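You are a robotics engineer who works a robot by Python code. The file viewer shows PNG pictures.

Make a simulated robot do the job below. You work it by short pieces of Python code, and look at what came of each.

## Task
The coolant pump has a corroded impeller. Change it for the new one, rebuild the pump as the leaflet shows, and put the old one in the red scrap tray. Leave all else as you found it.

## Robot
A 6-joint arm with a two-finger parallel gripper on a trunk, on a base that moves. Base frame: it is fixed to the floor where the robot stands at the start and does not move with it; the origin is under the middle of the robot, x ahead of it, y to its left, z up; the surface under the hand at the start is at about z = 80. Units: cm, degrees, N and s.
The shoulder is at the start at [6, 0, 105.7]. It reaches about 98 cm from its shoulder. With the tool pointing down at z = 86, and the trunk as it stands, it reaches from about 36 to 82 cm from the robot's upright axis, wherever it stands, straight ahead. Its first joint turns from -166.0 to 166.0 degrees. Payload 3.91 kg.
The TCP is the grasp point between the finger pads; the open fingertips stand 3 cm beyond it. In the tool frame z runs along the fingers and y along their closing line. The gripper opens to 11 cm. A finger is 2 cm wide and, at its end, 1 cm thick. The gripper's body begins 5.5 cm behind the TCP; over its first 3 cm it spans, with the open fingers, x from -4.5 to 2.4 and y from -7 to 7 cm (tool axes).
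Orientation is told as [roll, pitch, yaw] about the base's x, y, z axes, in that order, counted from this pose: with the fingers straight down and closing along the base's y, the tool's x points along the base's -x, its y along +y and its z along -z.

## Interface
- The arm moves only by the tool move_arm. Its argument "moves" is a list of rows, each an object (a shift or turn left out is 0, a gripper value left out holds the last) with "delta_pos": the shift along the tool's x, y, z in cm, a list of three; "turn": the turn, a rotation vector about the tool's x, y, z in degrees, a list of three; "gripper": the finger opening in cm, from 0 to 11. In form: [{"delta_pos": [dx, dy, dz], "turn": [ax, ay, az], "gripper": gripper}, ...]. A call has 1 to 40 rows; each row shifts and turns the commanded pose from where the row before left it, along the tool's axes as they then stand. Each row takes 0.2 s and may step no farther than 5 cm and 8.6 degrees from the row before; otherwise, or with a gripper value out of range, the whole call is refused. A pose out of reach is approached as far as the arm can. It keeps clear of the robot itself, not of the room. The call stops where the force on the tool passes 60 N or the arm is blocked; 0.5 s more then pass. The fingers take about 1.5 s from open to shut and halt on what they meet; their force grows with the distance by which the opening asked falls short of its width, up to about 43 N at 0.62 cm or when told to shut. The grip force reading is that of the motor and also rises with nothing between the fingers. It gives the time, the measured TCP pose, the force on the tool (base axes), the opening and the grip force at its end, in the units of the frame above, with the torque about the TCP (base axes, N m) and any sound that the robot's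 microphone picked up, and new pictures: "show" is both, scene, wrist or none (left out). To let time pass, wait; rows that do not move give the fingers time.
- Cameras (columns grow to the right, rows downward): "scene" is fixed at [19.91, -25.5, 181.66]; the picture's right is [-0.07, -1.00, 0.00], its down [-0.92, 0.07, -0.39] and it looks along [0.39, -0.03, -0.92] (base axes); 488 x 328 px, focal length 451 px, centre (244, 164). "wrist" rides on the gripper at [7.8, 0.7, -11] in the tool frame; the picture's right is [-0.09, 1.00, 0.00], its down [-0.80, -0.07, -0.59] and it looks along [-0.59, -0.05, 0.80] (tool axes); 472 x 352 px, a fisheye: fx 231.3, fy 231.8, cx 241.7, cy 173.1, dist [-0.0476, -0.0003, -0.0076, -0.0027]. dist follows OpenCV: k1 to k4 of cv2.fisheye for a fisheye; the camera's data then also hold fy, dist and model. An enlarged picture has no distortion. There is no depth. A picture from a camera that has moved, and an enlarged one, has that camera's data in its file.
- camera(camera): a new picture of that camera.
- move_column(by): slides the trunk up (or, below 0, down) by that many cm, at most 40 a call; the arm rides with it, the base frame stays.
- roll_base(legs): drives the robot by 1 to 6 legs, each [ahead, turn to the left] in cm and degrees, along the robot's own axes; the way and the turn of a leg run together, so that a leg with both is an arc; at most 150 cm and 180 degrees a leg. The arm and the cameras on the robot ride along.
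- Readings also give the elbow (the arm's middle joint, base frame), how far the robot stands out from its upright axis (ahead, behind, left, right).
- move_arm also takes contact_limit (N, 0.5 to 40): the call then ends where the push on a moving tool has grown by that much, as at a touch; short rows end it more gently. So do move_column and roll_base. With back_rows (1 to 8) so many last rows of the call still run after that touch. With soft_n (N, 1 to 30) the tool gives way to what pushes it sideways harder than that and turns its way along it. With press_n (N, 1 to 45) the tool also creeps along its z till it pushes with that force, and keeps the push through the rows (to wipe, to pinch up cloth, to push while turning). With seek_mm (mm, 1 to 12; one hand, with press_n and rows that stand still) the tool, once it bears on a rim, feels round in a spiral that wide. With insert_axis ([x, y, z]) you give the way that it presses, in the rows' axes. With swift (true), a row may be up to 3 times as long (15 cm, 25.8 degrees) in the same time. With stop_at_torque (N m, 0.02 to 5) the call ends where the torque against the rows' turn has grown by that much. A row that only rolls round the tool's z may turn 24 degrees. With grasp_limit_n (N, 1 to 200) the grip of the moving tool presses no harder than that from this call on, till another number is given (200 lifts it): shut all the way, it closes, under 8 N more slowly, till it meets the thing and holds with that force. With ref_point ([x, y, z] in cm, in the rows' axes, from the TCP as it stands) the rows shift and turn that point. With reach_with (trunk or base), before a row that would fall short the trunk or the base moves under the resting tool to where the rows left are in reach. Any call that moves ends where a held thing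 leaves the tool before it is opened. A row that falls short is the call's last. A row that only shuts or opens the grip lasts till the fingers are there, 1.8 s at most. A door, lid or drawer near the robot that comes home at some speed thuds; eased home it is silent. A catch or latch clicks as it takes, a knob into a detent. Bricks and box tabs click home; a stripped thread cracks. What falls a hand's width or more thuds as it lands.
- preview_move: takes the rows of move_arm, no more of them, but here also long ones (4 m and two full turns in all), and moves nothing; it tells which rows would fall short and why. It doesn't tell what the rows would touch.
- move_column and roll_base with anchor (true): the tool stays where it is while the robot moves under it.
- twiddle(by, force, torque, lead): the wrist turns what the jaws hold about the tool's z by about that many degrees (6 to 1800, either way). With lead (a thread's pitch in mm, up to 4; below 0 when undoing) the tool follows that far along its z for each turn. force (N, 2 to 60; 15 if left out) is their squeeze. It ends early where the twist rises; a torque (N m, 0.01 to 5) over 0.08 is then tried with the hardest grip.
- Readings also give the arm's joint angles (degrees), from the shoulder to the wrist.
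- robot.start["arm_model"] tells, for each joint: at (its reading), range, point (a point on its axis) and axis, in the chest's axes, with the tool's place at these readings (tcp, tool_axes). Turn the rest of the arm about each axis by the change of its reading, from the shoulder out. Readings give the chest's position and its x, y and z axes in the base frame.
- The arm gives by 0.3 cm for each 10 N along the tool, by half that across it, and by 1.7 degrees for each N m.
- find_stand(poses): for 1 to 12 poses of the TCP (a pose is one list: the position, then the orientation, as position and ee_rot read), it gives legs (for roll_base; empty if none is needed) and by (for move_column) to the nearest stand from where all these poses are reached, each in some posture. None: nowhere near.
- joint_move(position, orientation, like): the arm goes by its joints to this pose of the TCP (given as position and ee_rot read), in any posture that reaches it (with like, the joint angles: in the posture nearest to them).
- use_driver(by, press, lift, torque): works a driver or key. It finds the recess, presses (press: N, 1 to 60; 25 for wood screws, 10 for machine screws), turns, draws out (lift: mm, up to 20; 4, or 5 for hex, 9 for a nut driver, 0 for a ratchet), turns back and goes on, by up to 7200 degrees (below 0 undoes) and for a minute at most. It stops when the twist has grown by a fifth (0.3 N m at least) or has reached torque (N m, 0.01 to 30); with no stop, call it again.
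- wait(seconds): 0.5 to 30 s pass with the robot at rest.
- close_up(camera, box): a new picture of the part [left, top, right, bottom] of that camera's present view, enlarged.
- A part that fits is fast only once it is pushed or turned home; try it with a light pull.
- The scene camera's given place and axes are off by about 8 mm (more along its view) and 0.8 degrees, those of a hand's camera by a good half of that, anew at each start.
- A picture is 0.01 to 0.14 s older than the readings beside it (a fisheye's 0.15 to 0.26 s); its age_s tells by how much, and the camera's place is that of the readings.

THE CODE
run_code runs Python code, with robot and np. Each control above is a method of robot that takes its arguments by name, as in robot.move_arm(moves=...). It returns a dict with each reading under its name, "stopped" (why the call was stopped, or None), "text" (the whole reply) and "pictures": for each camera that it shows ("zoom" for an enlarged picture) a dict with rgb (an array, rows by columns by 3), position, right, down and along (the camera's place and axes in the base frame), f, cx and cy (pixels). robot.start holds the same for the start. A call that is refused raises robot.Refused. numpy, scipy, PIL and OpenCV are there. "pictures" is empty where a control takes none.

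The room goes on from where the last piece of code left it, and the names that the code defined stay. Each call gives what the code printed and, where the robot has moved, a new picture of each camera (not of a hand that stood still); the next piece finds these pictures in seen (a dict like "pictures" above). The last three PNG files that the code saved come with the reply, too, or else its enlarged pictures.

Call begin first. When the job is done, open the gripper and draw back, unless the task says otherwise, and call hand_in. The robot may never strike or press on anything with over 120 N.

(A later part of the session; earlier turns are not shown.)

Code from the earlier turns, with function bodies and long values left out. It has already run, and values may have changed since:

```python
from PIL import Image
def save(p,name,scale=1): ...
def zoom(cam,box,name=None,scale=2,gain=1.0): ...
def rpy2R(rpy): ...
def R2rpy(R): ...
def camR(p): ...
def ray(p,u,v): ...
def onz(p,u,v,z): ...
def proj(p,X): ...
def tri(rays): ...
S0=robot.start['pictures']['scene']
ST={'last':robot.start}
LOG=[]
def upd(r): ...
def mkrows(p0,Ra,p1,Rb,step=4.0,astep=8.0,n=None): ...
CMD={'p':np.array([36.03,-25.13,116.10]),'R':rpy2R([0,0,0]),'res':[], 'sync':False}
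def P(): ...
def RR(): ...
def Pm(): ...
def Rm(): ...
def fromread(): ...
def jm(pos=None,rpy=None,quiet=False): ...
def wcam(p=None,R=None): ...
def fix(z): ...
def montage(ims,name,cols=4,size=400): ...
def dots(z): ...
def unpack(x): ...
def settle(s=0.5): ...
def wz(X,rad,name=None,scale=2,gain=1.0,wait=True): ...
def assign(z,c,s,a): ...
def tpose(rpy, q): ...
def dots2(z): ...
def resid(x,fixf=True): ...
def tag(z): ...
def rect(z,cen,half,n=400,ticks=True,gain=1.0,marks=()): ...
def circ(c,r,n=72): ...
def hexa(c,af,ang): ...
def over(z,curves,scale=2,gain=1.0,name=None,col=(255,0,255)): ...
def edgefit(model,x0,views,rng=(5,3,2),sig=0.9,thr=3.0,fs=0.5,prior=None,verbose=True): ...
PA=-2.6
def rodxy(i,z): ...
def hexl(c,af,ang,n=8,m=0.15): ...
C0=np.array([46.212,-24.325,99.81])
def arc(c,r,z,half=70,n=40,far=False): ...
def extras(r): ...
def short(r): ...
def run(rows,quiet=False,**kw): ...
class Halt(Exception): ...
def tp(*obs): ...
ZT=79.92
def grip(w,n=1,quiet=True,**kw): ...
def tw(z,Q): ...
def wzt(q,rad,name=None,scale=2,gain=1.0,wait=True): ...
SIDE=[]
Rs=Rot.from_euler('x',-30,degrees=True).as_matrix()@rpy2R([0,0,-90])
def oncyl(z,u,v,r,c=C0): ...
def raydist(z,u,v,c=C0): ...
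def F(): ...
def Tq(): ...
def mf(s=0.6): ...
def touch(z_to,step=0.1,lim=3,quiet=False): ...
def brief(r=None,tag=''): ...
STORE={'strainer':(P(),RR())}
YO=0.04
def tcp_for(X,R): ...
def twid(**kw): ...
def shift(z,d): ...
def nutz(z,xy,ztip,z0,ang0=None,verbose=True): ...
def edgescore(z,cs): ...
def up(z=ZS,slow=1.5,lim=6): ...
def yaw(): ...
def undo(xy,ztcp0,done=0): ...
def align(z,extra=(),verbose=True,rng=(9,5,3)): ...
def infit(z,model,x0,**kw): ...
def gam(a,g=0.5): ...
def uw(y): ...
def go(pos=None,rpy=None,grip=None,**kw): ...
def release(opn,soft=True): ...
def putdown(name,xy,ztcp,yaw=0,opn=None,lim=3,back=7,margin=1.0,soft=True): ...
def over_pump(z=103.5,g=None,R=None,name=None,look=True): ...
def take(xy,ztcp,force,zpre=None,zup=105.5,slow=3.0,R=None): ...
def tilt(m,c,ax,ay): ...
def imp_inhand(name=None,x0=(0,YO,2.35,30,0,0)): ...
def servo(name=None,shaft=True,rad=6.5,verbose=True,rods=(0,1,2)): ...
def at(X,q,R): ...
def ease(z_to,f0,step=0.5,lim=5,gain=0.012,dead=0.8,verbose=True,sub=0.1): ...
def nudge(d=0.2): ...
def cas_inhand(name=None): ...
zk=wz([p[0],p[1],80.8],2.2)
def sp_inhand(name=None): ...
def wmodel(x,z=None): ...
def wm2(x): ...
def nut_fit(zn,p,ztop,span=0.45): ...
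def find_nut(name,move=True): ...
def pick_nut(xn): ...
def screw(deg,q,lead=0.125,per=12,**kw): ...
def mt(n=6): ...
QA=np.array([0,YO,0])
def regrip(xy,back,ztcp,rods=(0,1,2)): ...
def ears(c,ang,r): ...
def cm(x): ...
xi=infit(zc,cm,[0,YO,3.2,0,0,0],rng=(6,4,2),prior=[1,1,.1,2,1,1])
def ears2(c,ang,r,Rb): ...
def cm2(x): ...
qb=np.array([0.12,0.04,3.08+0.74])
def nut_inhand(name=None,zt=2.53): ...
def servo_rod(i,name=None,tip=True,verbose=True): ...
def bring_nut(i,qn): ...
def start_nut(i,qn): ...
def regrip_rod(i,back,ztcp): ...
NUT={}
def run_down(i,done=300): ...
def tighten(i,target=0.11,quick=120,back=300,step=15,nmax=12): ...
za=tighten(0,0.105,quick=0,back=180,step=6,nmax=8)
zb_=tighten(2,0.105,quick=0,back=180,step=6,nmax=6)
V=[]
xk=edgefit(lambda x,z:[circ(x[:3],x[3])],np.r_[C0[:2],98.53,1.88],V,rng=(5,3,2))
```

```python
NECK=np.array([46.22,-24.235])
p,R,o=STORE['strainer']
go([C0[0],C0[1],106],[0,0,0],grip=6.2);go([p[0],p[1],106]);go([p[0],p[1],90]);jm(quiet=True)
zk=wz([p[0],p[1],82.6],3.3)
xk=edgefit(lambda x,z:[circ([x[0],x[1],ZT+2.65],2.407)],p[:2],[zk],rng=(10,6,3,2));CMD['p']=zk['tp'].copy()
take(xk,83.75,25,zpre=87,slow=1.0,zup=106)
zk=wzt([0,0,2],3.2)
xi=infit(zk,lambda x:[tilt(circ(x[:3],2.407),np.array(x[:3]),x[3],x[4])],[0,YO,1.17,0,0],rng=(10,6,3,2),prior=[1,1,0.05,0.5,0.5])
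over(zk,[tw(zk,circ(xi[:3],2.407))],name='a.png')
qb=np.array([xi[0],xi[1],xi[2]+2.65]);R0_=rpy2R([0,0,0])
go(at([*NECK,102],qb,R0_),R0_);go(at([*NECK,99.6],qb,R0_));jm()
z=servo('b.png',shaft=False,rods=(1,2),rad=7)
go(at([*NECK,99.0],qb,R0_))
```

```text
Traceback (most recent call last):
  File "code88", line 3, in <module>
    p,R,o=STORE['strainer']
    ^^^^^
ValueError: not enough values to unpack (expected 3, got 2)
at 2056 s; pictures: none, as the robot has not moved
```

```python
p=STORE['strainer'][0]
go([C0[0],C0[1],106],[0,0,0],grip=6.2);go([p[0],p[1],106]);go([p[0],p[1],90]);jm(quiet=True)
zk=wz([p[0],p[1],82.6],3.3)
xk=edgefit(lambda x,z:[circ([x[0],x[1],ZT+2.65],2.407)],p[:2],[zk],rng=(10,6,3,2));CMD['p']=zk['tp'].copy()
take(xk,83.75,200,zpre=87,slow=1.0,zup=106)
zk=wzt([0,0,2],3.2)
xi=infit(zk,lambda x:[tilt(circ(x[:3],2.407),np.array(x[:3]),x[3],x[4])],[0,YO,1.17,0,0],rng=(10,6,3,2),prior=[1,1,0.05,0.5,0.5])
over(zk,[tw(zk,circ(xi[:3],2.407))],name='a.png')
qb=np.array([xi[0],xi[1],xi[2]+2.65]);R0_=rpy2R([0,0,0])
go(at([*NECK,102],qb,R0_),R0_);go(at([*NECK,99.6],qb,R0_));jm()
z=servo('b.png',shaft=False,rods=(1,2),rad=7)
go(at([*NECK,99.0],qb,R0_))
```

```text
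fit [55.891 13.978] n 69 med 0.27
gripped t 2070.1 pos [55.84, 13.93, 83.66] rot [0.0, 0.1, 0.3] F [-0.5, -0.2, 1.0] T [0.03, 0.0, 0.04] open 4.94 gf 42.8  {'mean force': [-0.38, -0.54, 0.75]}
lift [ 0.16 -0.12 -0.51] {'mean force': [0.16, -0.12, -0.51]}
fit [-0.067  0.03   1.189  0.018  0.199] n 75 med 0.43
 t 2078.5 pos [46.13, -24.27, 103.47] rot [-0.1, 0.1, 0.3] F [-0.2, -1.1, 0.6] T [-0.04, 0.05, 0.01] open 4.94 gf 43.0  
servo [0.011 0.044 0.01 ] meas-true [-0.024 -0.059  0.021] rot [0.022 0.117 0.224]
at 2080 s; pictures: scene, wrist, a.png, b.png
```

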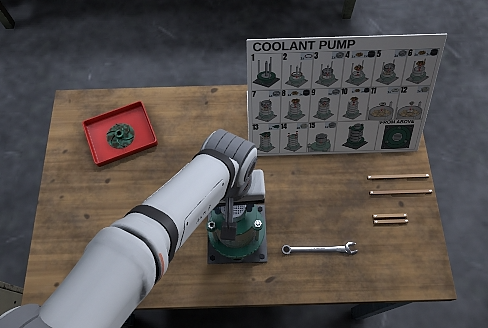

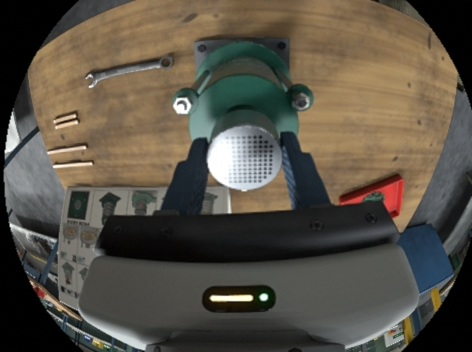

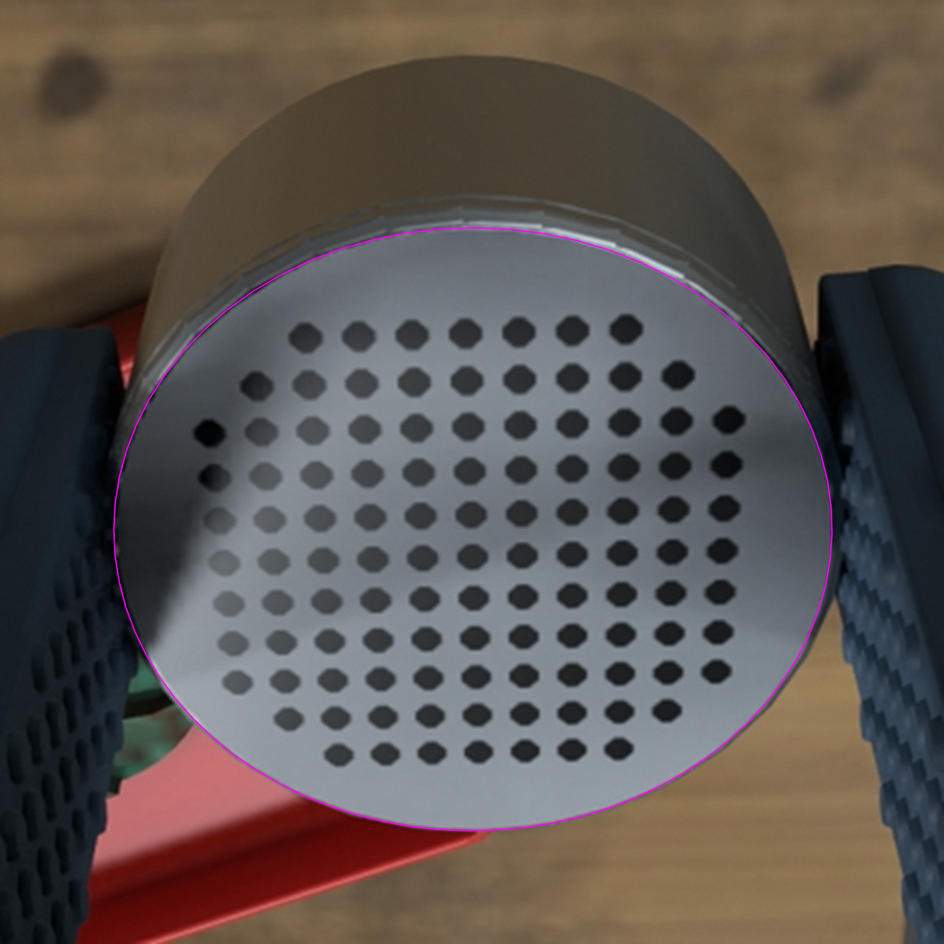

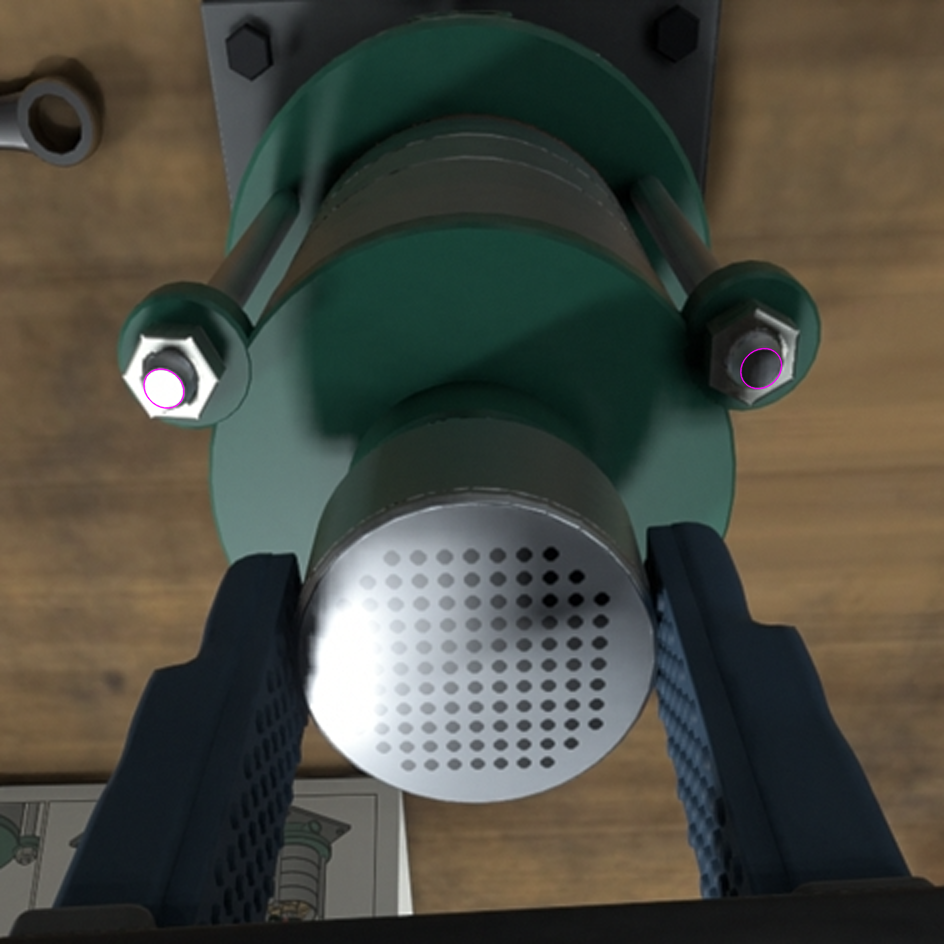

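```python
f0=mf(1.0);print(f0)
for k in range(16):
    zt=P()[2]-(0.25 if P()[2]-qb[2]>97.6 else 0.1)
    r=go([P()[0],P()[1],zt],step=0.08);ex=extras(r)
    f=mf()-f0;print('bottom cmd',(P()[2]-qb[2]).round(2),'meas',(Pm()[2]-qb[2]).round(2),f,Tq(),ex,ST['last'].get('heard'))
    s=np.where(np.abs(f[:2])>0.8,f[:2],0)*0.012
    if s.any(): go(P()+np.r_[np.clip(s,-.06,.06),0])
    if f[2]>10: break
z=servo('a.png',shaft=False,rods=(1,2),rad=7) if False else wzt([0,0,2.5],5,'a.png')
```

```text
[ 0.28 -0.02 -0.36]
bottom cmd 98.75 meas 98.61 [-0.16  0.22 -0.02] [-0.02  0.02  0.01] {} None
bottom cmd 98.5 meas 98.45 [-0.55 -0.16 -0.32] [-0.01  0.03 -0.01] {} None
bottom cmd 98.25 meas 98.34 [-0.12 -0.33 -0.32] [-0.03 -0.02  0.02] {} None
bottom cmd 98.0 meas 98.03 [-0.1  -0.21 -0.16] [ 0.    0.01 -0.02] {} None
bottom cmd 97.75 meas 97.83 [ 0.14 -0.16  0.07] [0.01 0.05 0.03] {} None
bottom cmd 97.5 meas 97.62 [-0.25  0.07 -0.11] [-0.02 -0.03 -0.01] {} None
bottom cmd 97.4 meas 97.35 [ 0.56 -0.59 -0.31] [-0.03 -0.09  0.01] {} None
bottom cmd 97.3 meas 97.37 [-0.21  0.17 -0.22] [-0.03  0.01  0.01] {} None
bottom cmd 97.2 meas 97.23 [ 0.13 -0.36  0.09] [ 0.01 -0.05  0.01] {} None
bottom cmd 97.1 meas 97.18 [-0.19  0.   -0.11] [-0.02 -0.02 -0.01] {} None
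bottom cmd 97.0 meas 97.07 [-0.29  0.24 -0.19] [-0.03  0.02  0.  ] {} None
bottom cmd 96.9 meas 97.05 [-0.43 -0.09  0.77] [ 0.   -0.01  0.01] {} None
 t 2098.2 pos [46.21, -24.36, 100.91] rot [0.0, 0.1, 0.3] F [-0.4, -0.7, 3.6] T [0.02, 0.03, -0.02] open 4.94 gf 42.7  {'heard': 'snap'}
bottom cmd 96.8 meas 97.07 [ 0.96 -0.44  3.83] [0.02 0.03 0.03] {'heard': 'snap'} None
bottom cmd 96.7 meas 97.07 [1.94 0.07 8.27] [0.04 0.08 0.01] {} None
bottom cmd 96.6 meas 97.07 [-0.62  0.18  7.56] [0.06 0.08 0.05] {} None
bottom cmd 96.5 meas 97.07 [-0.46 -0.01  9.44] [0.07 0.08 0.01] {} None
at 2103 s; pictures: scene, wrist, a.png
```

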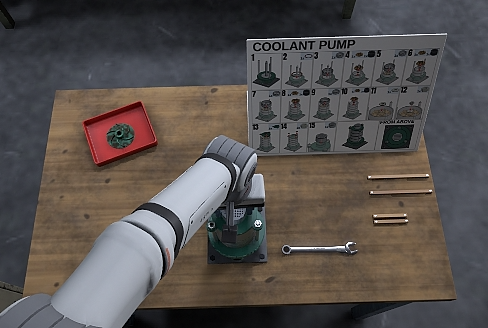

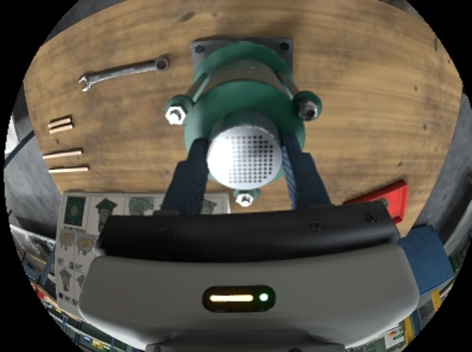

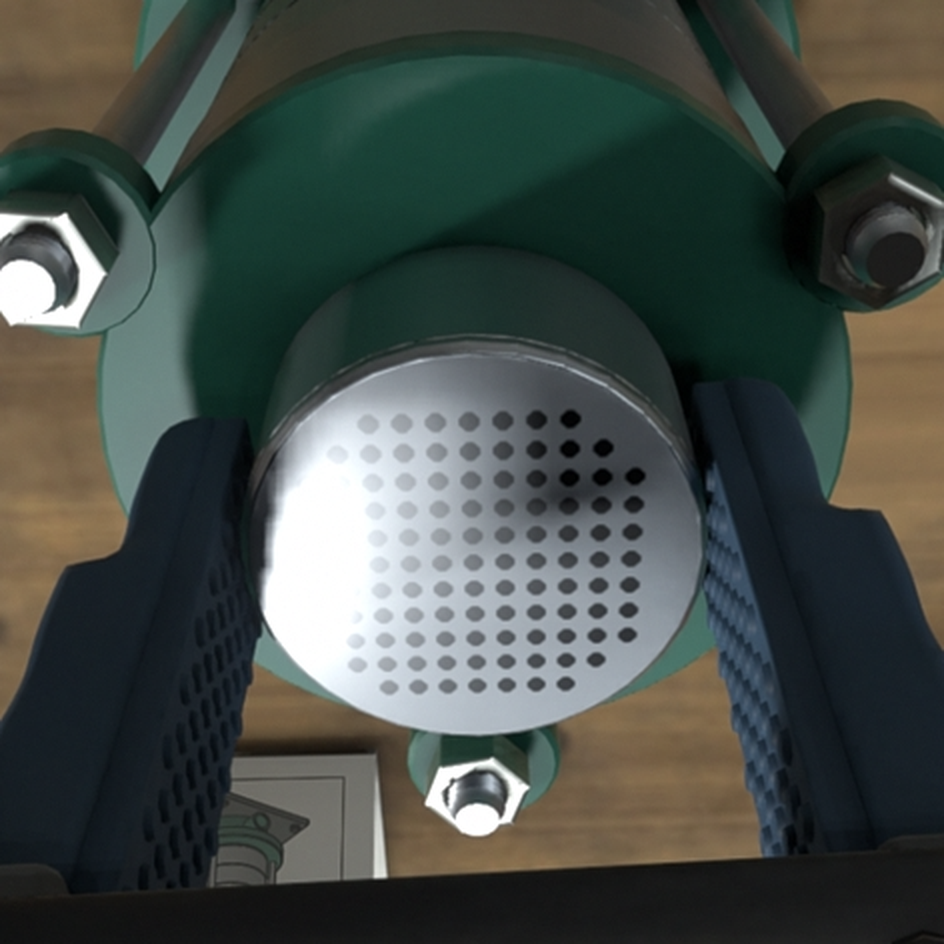

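```python
n0=len(LOG)
go(P()+[0,0,0.25]);print(mf()-f0)
grip(6.2,quiet=False);settle()
go(P()+[0,0,2.5],step=0.4);go([C0[0],C0[1],108])
V=[]
for yw in (0,-90,60):
    V.append(over_pump(108,9,R=rpy2R([0,0,yw]),look=False) or servo(shaft=False,rad=7))
xs=edgefit(lambda x,z:[tilt(circ(x[:3],x[3]),np.array(x[:3]),x[4],x[5])],np.r_[NECK,99.76,2.407,0,0],V,rng=(6,4,2))
montage([z['rgb'] for z in V],'c.png',3,520)
go([50,-5,108],[0,0,-90],grip=7);go([46.2,-11.5,102.5],Rs)
s1=wz([46.2,-23,97.5],6.5)
go([46.2,-11.5,98]);s0=wz([46.2,-24.3,92],9)
montage([gam(z['rgb'],0.75) for z in (SIDE[0],s0,SIDE[2],s1)],'a.png',2,760)
print([(l['clock'],l['heard']) for l in LOG if 'heard' in l])
```

```text
[-0.75 -0.07  4.99]
 t 2105.4 pos [46.22, -24.37, 100.89] rot [0.0, 0.1, 0.3] F [0.4, -0.8, 0.4] T [-0.03, 0.01, -0.02] open 6.15 gf 0.0  {'mean force': [-0.51, -0.46, 0.08]}
servo [0.021 0.005 0.056] meas-true [ 0.017 -0.01  -0.116] rot [ 0.094 -0.001  0.172]
servo [0.004 0.125 0.052] meas-true [-0.096 -0.13   0.058] rot [ -0.193  -0.002 -89.856]
servo [0.06  0.018 0.046] meas-true [-0.116 -0.063 -0.076] rot [ 0.068  0.044 59.797]
fit [ 46.235 -24.233  99.738   2.415  -0.7     0.73 ] n 209 med 0.29
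[(182.6, 'pop'), (2098.2, 'snap')]
at 2129 s; pictures: scene, wrist, c.png, a.png
```

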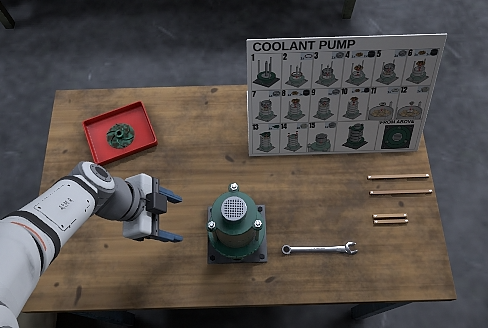

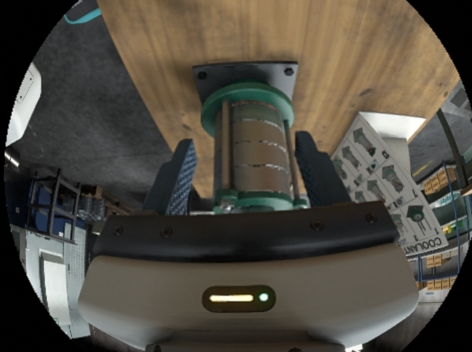

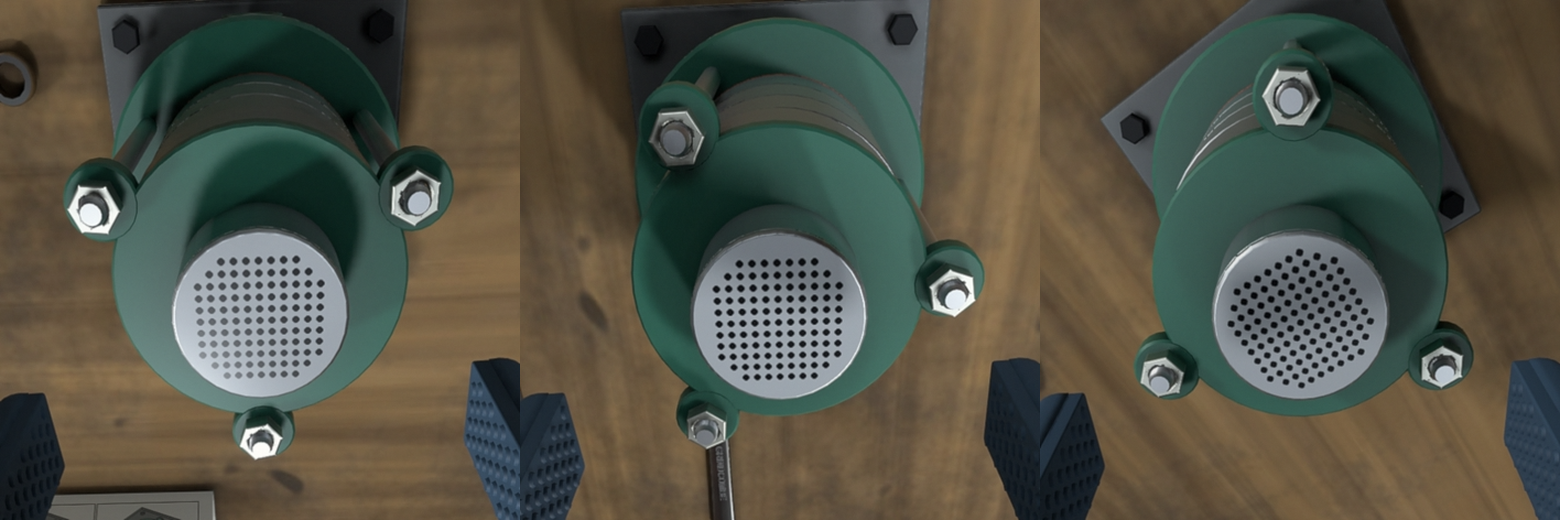

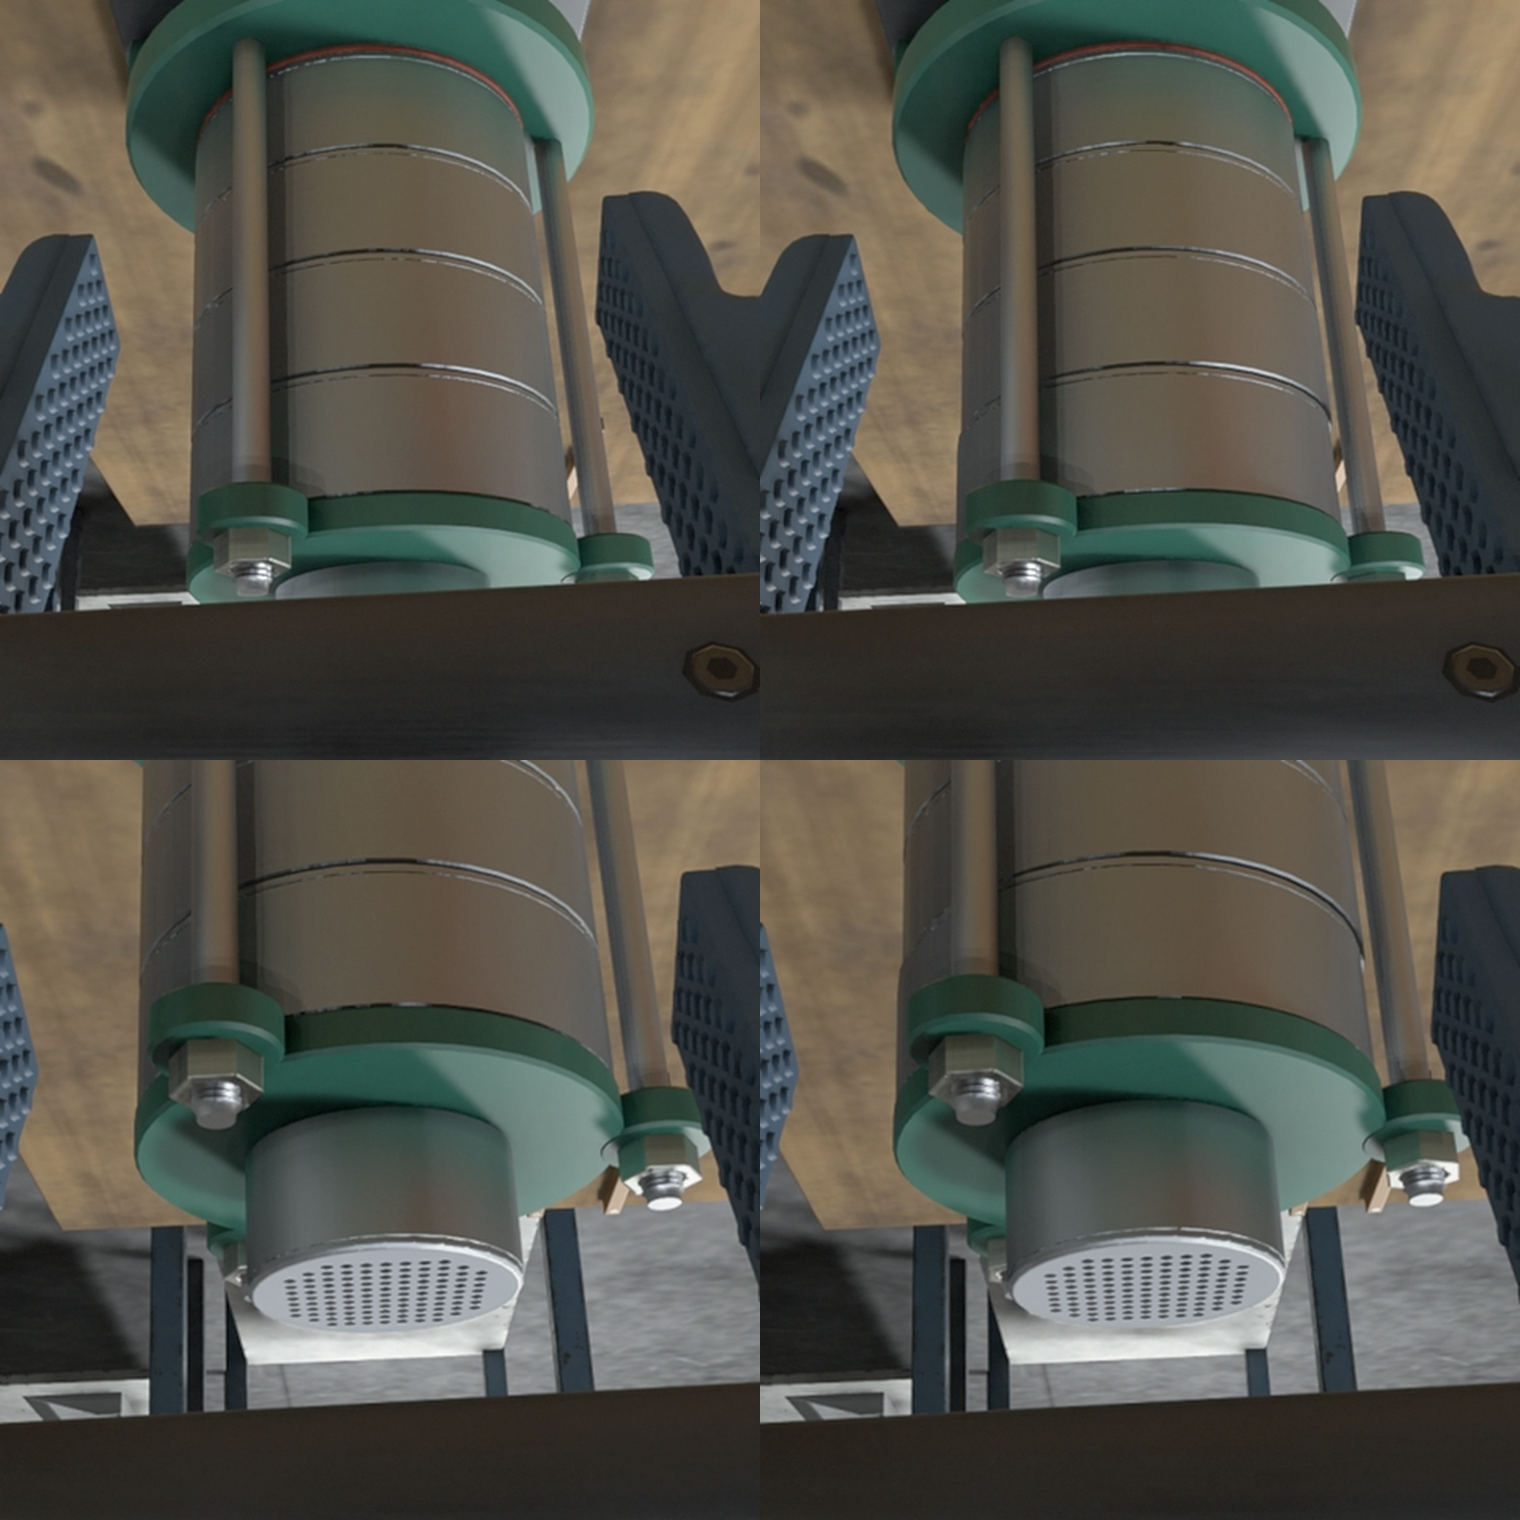

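```python
go([48,-6,106],grip=11);go([46,-8,114],[0,0,-45]);go([36,-25,116],[0,0,0]);go([30.7,-36.2,114]);settle(2);brief()
sc=robot.camera(camera='scene')['pictures']['scene']
M=Image.new('RGB',(976*2,656));M.paste(Image.fromarray(S0['rgb']).resize((976,656),Image.LANCZOS),(0,0));M.paste(Image.fromarray(sc['rgb']).resize((976,656),Image.LANCZOS),(976,0));M.save('a.png')
zoom('scene',[70,90,290,275],'b.png',2,1.1);
```

```text
t 2137.6 pos [30.56, -36.22, 114.03] rot [-0.1, 0.0, 0.1] F [0.5, 0.4, -0.1] T [0.0, 0.02, -0.03] open 10.98 gf 0.1  {'mean force': [0.02, 0.11, 0.17]}
at 2138 s; pictures: scene, wrist, a.png, b.png
```

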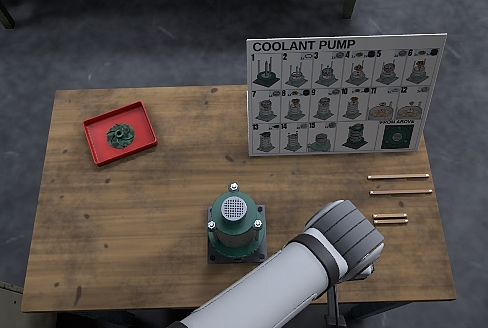

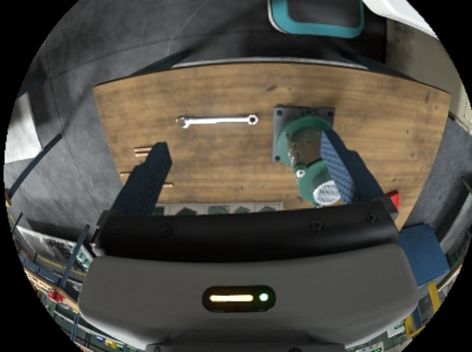

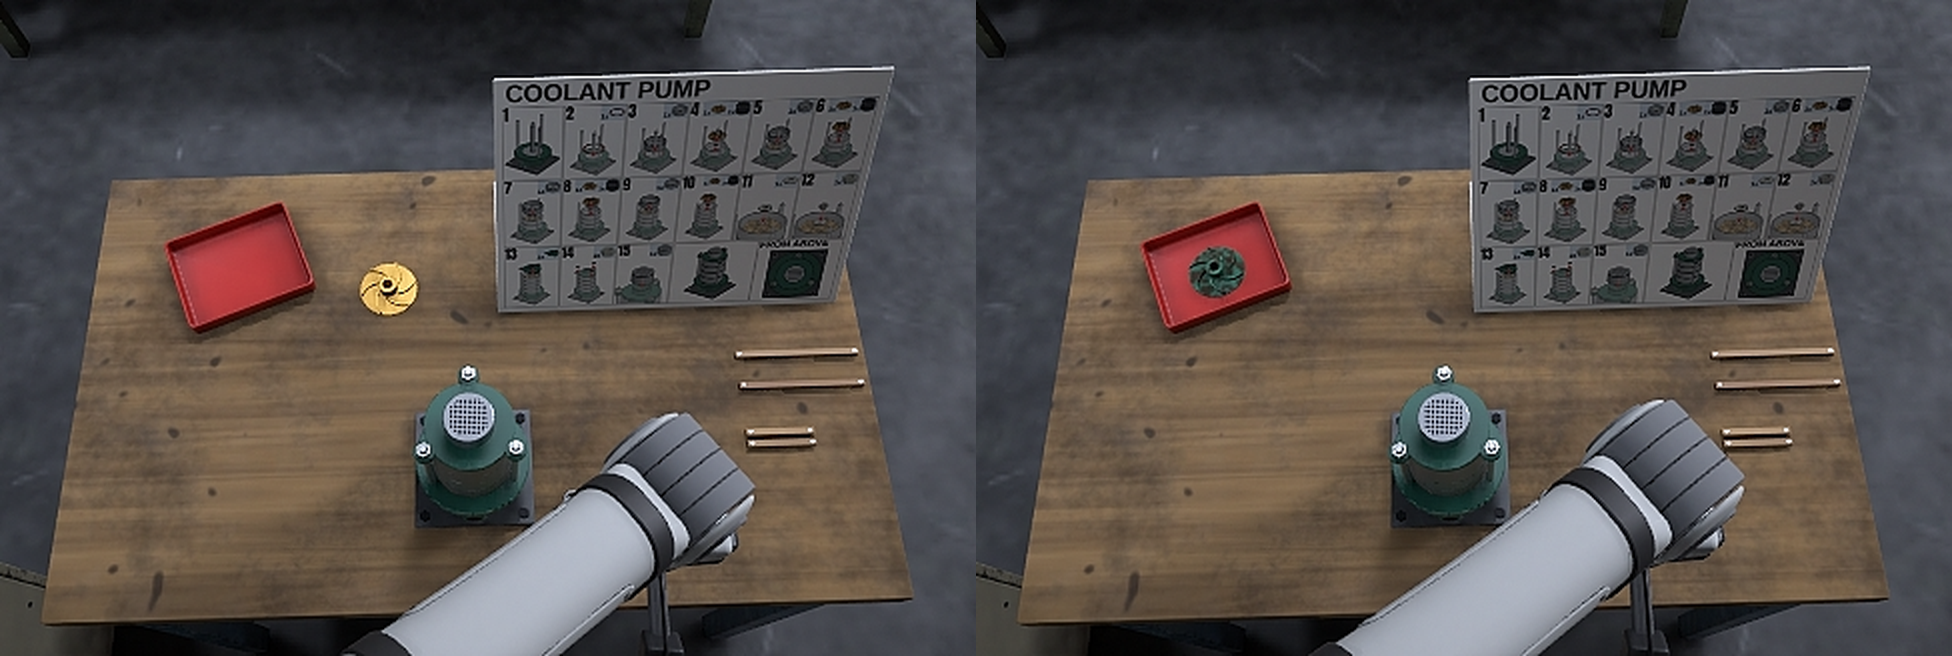

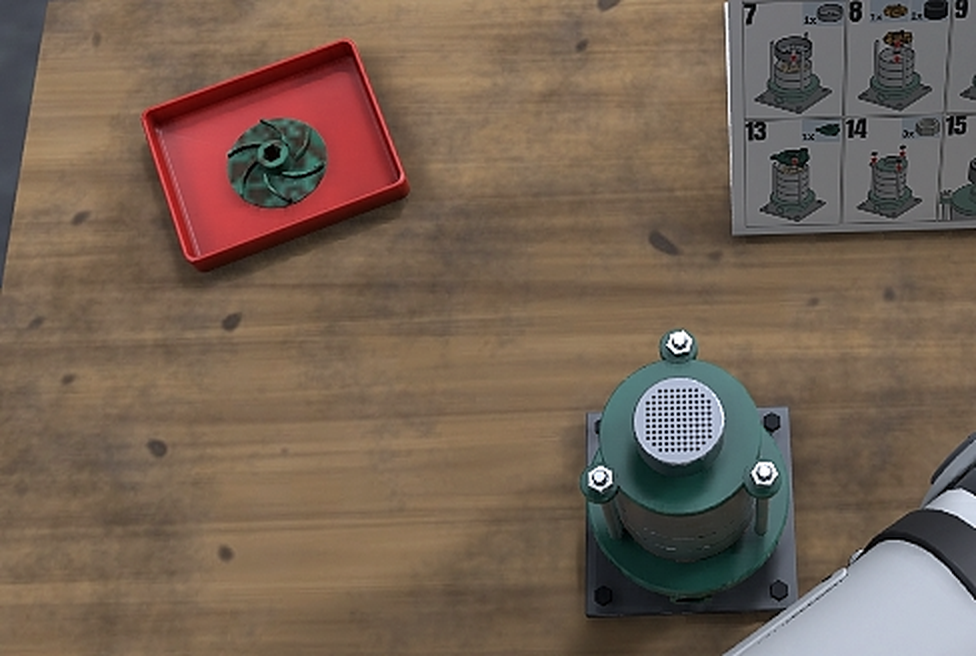

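Request:
hand_in()

```text
Handed in.
```

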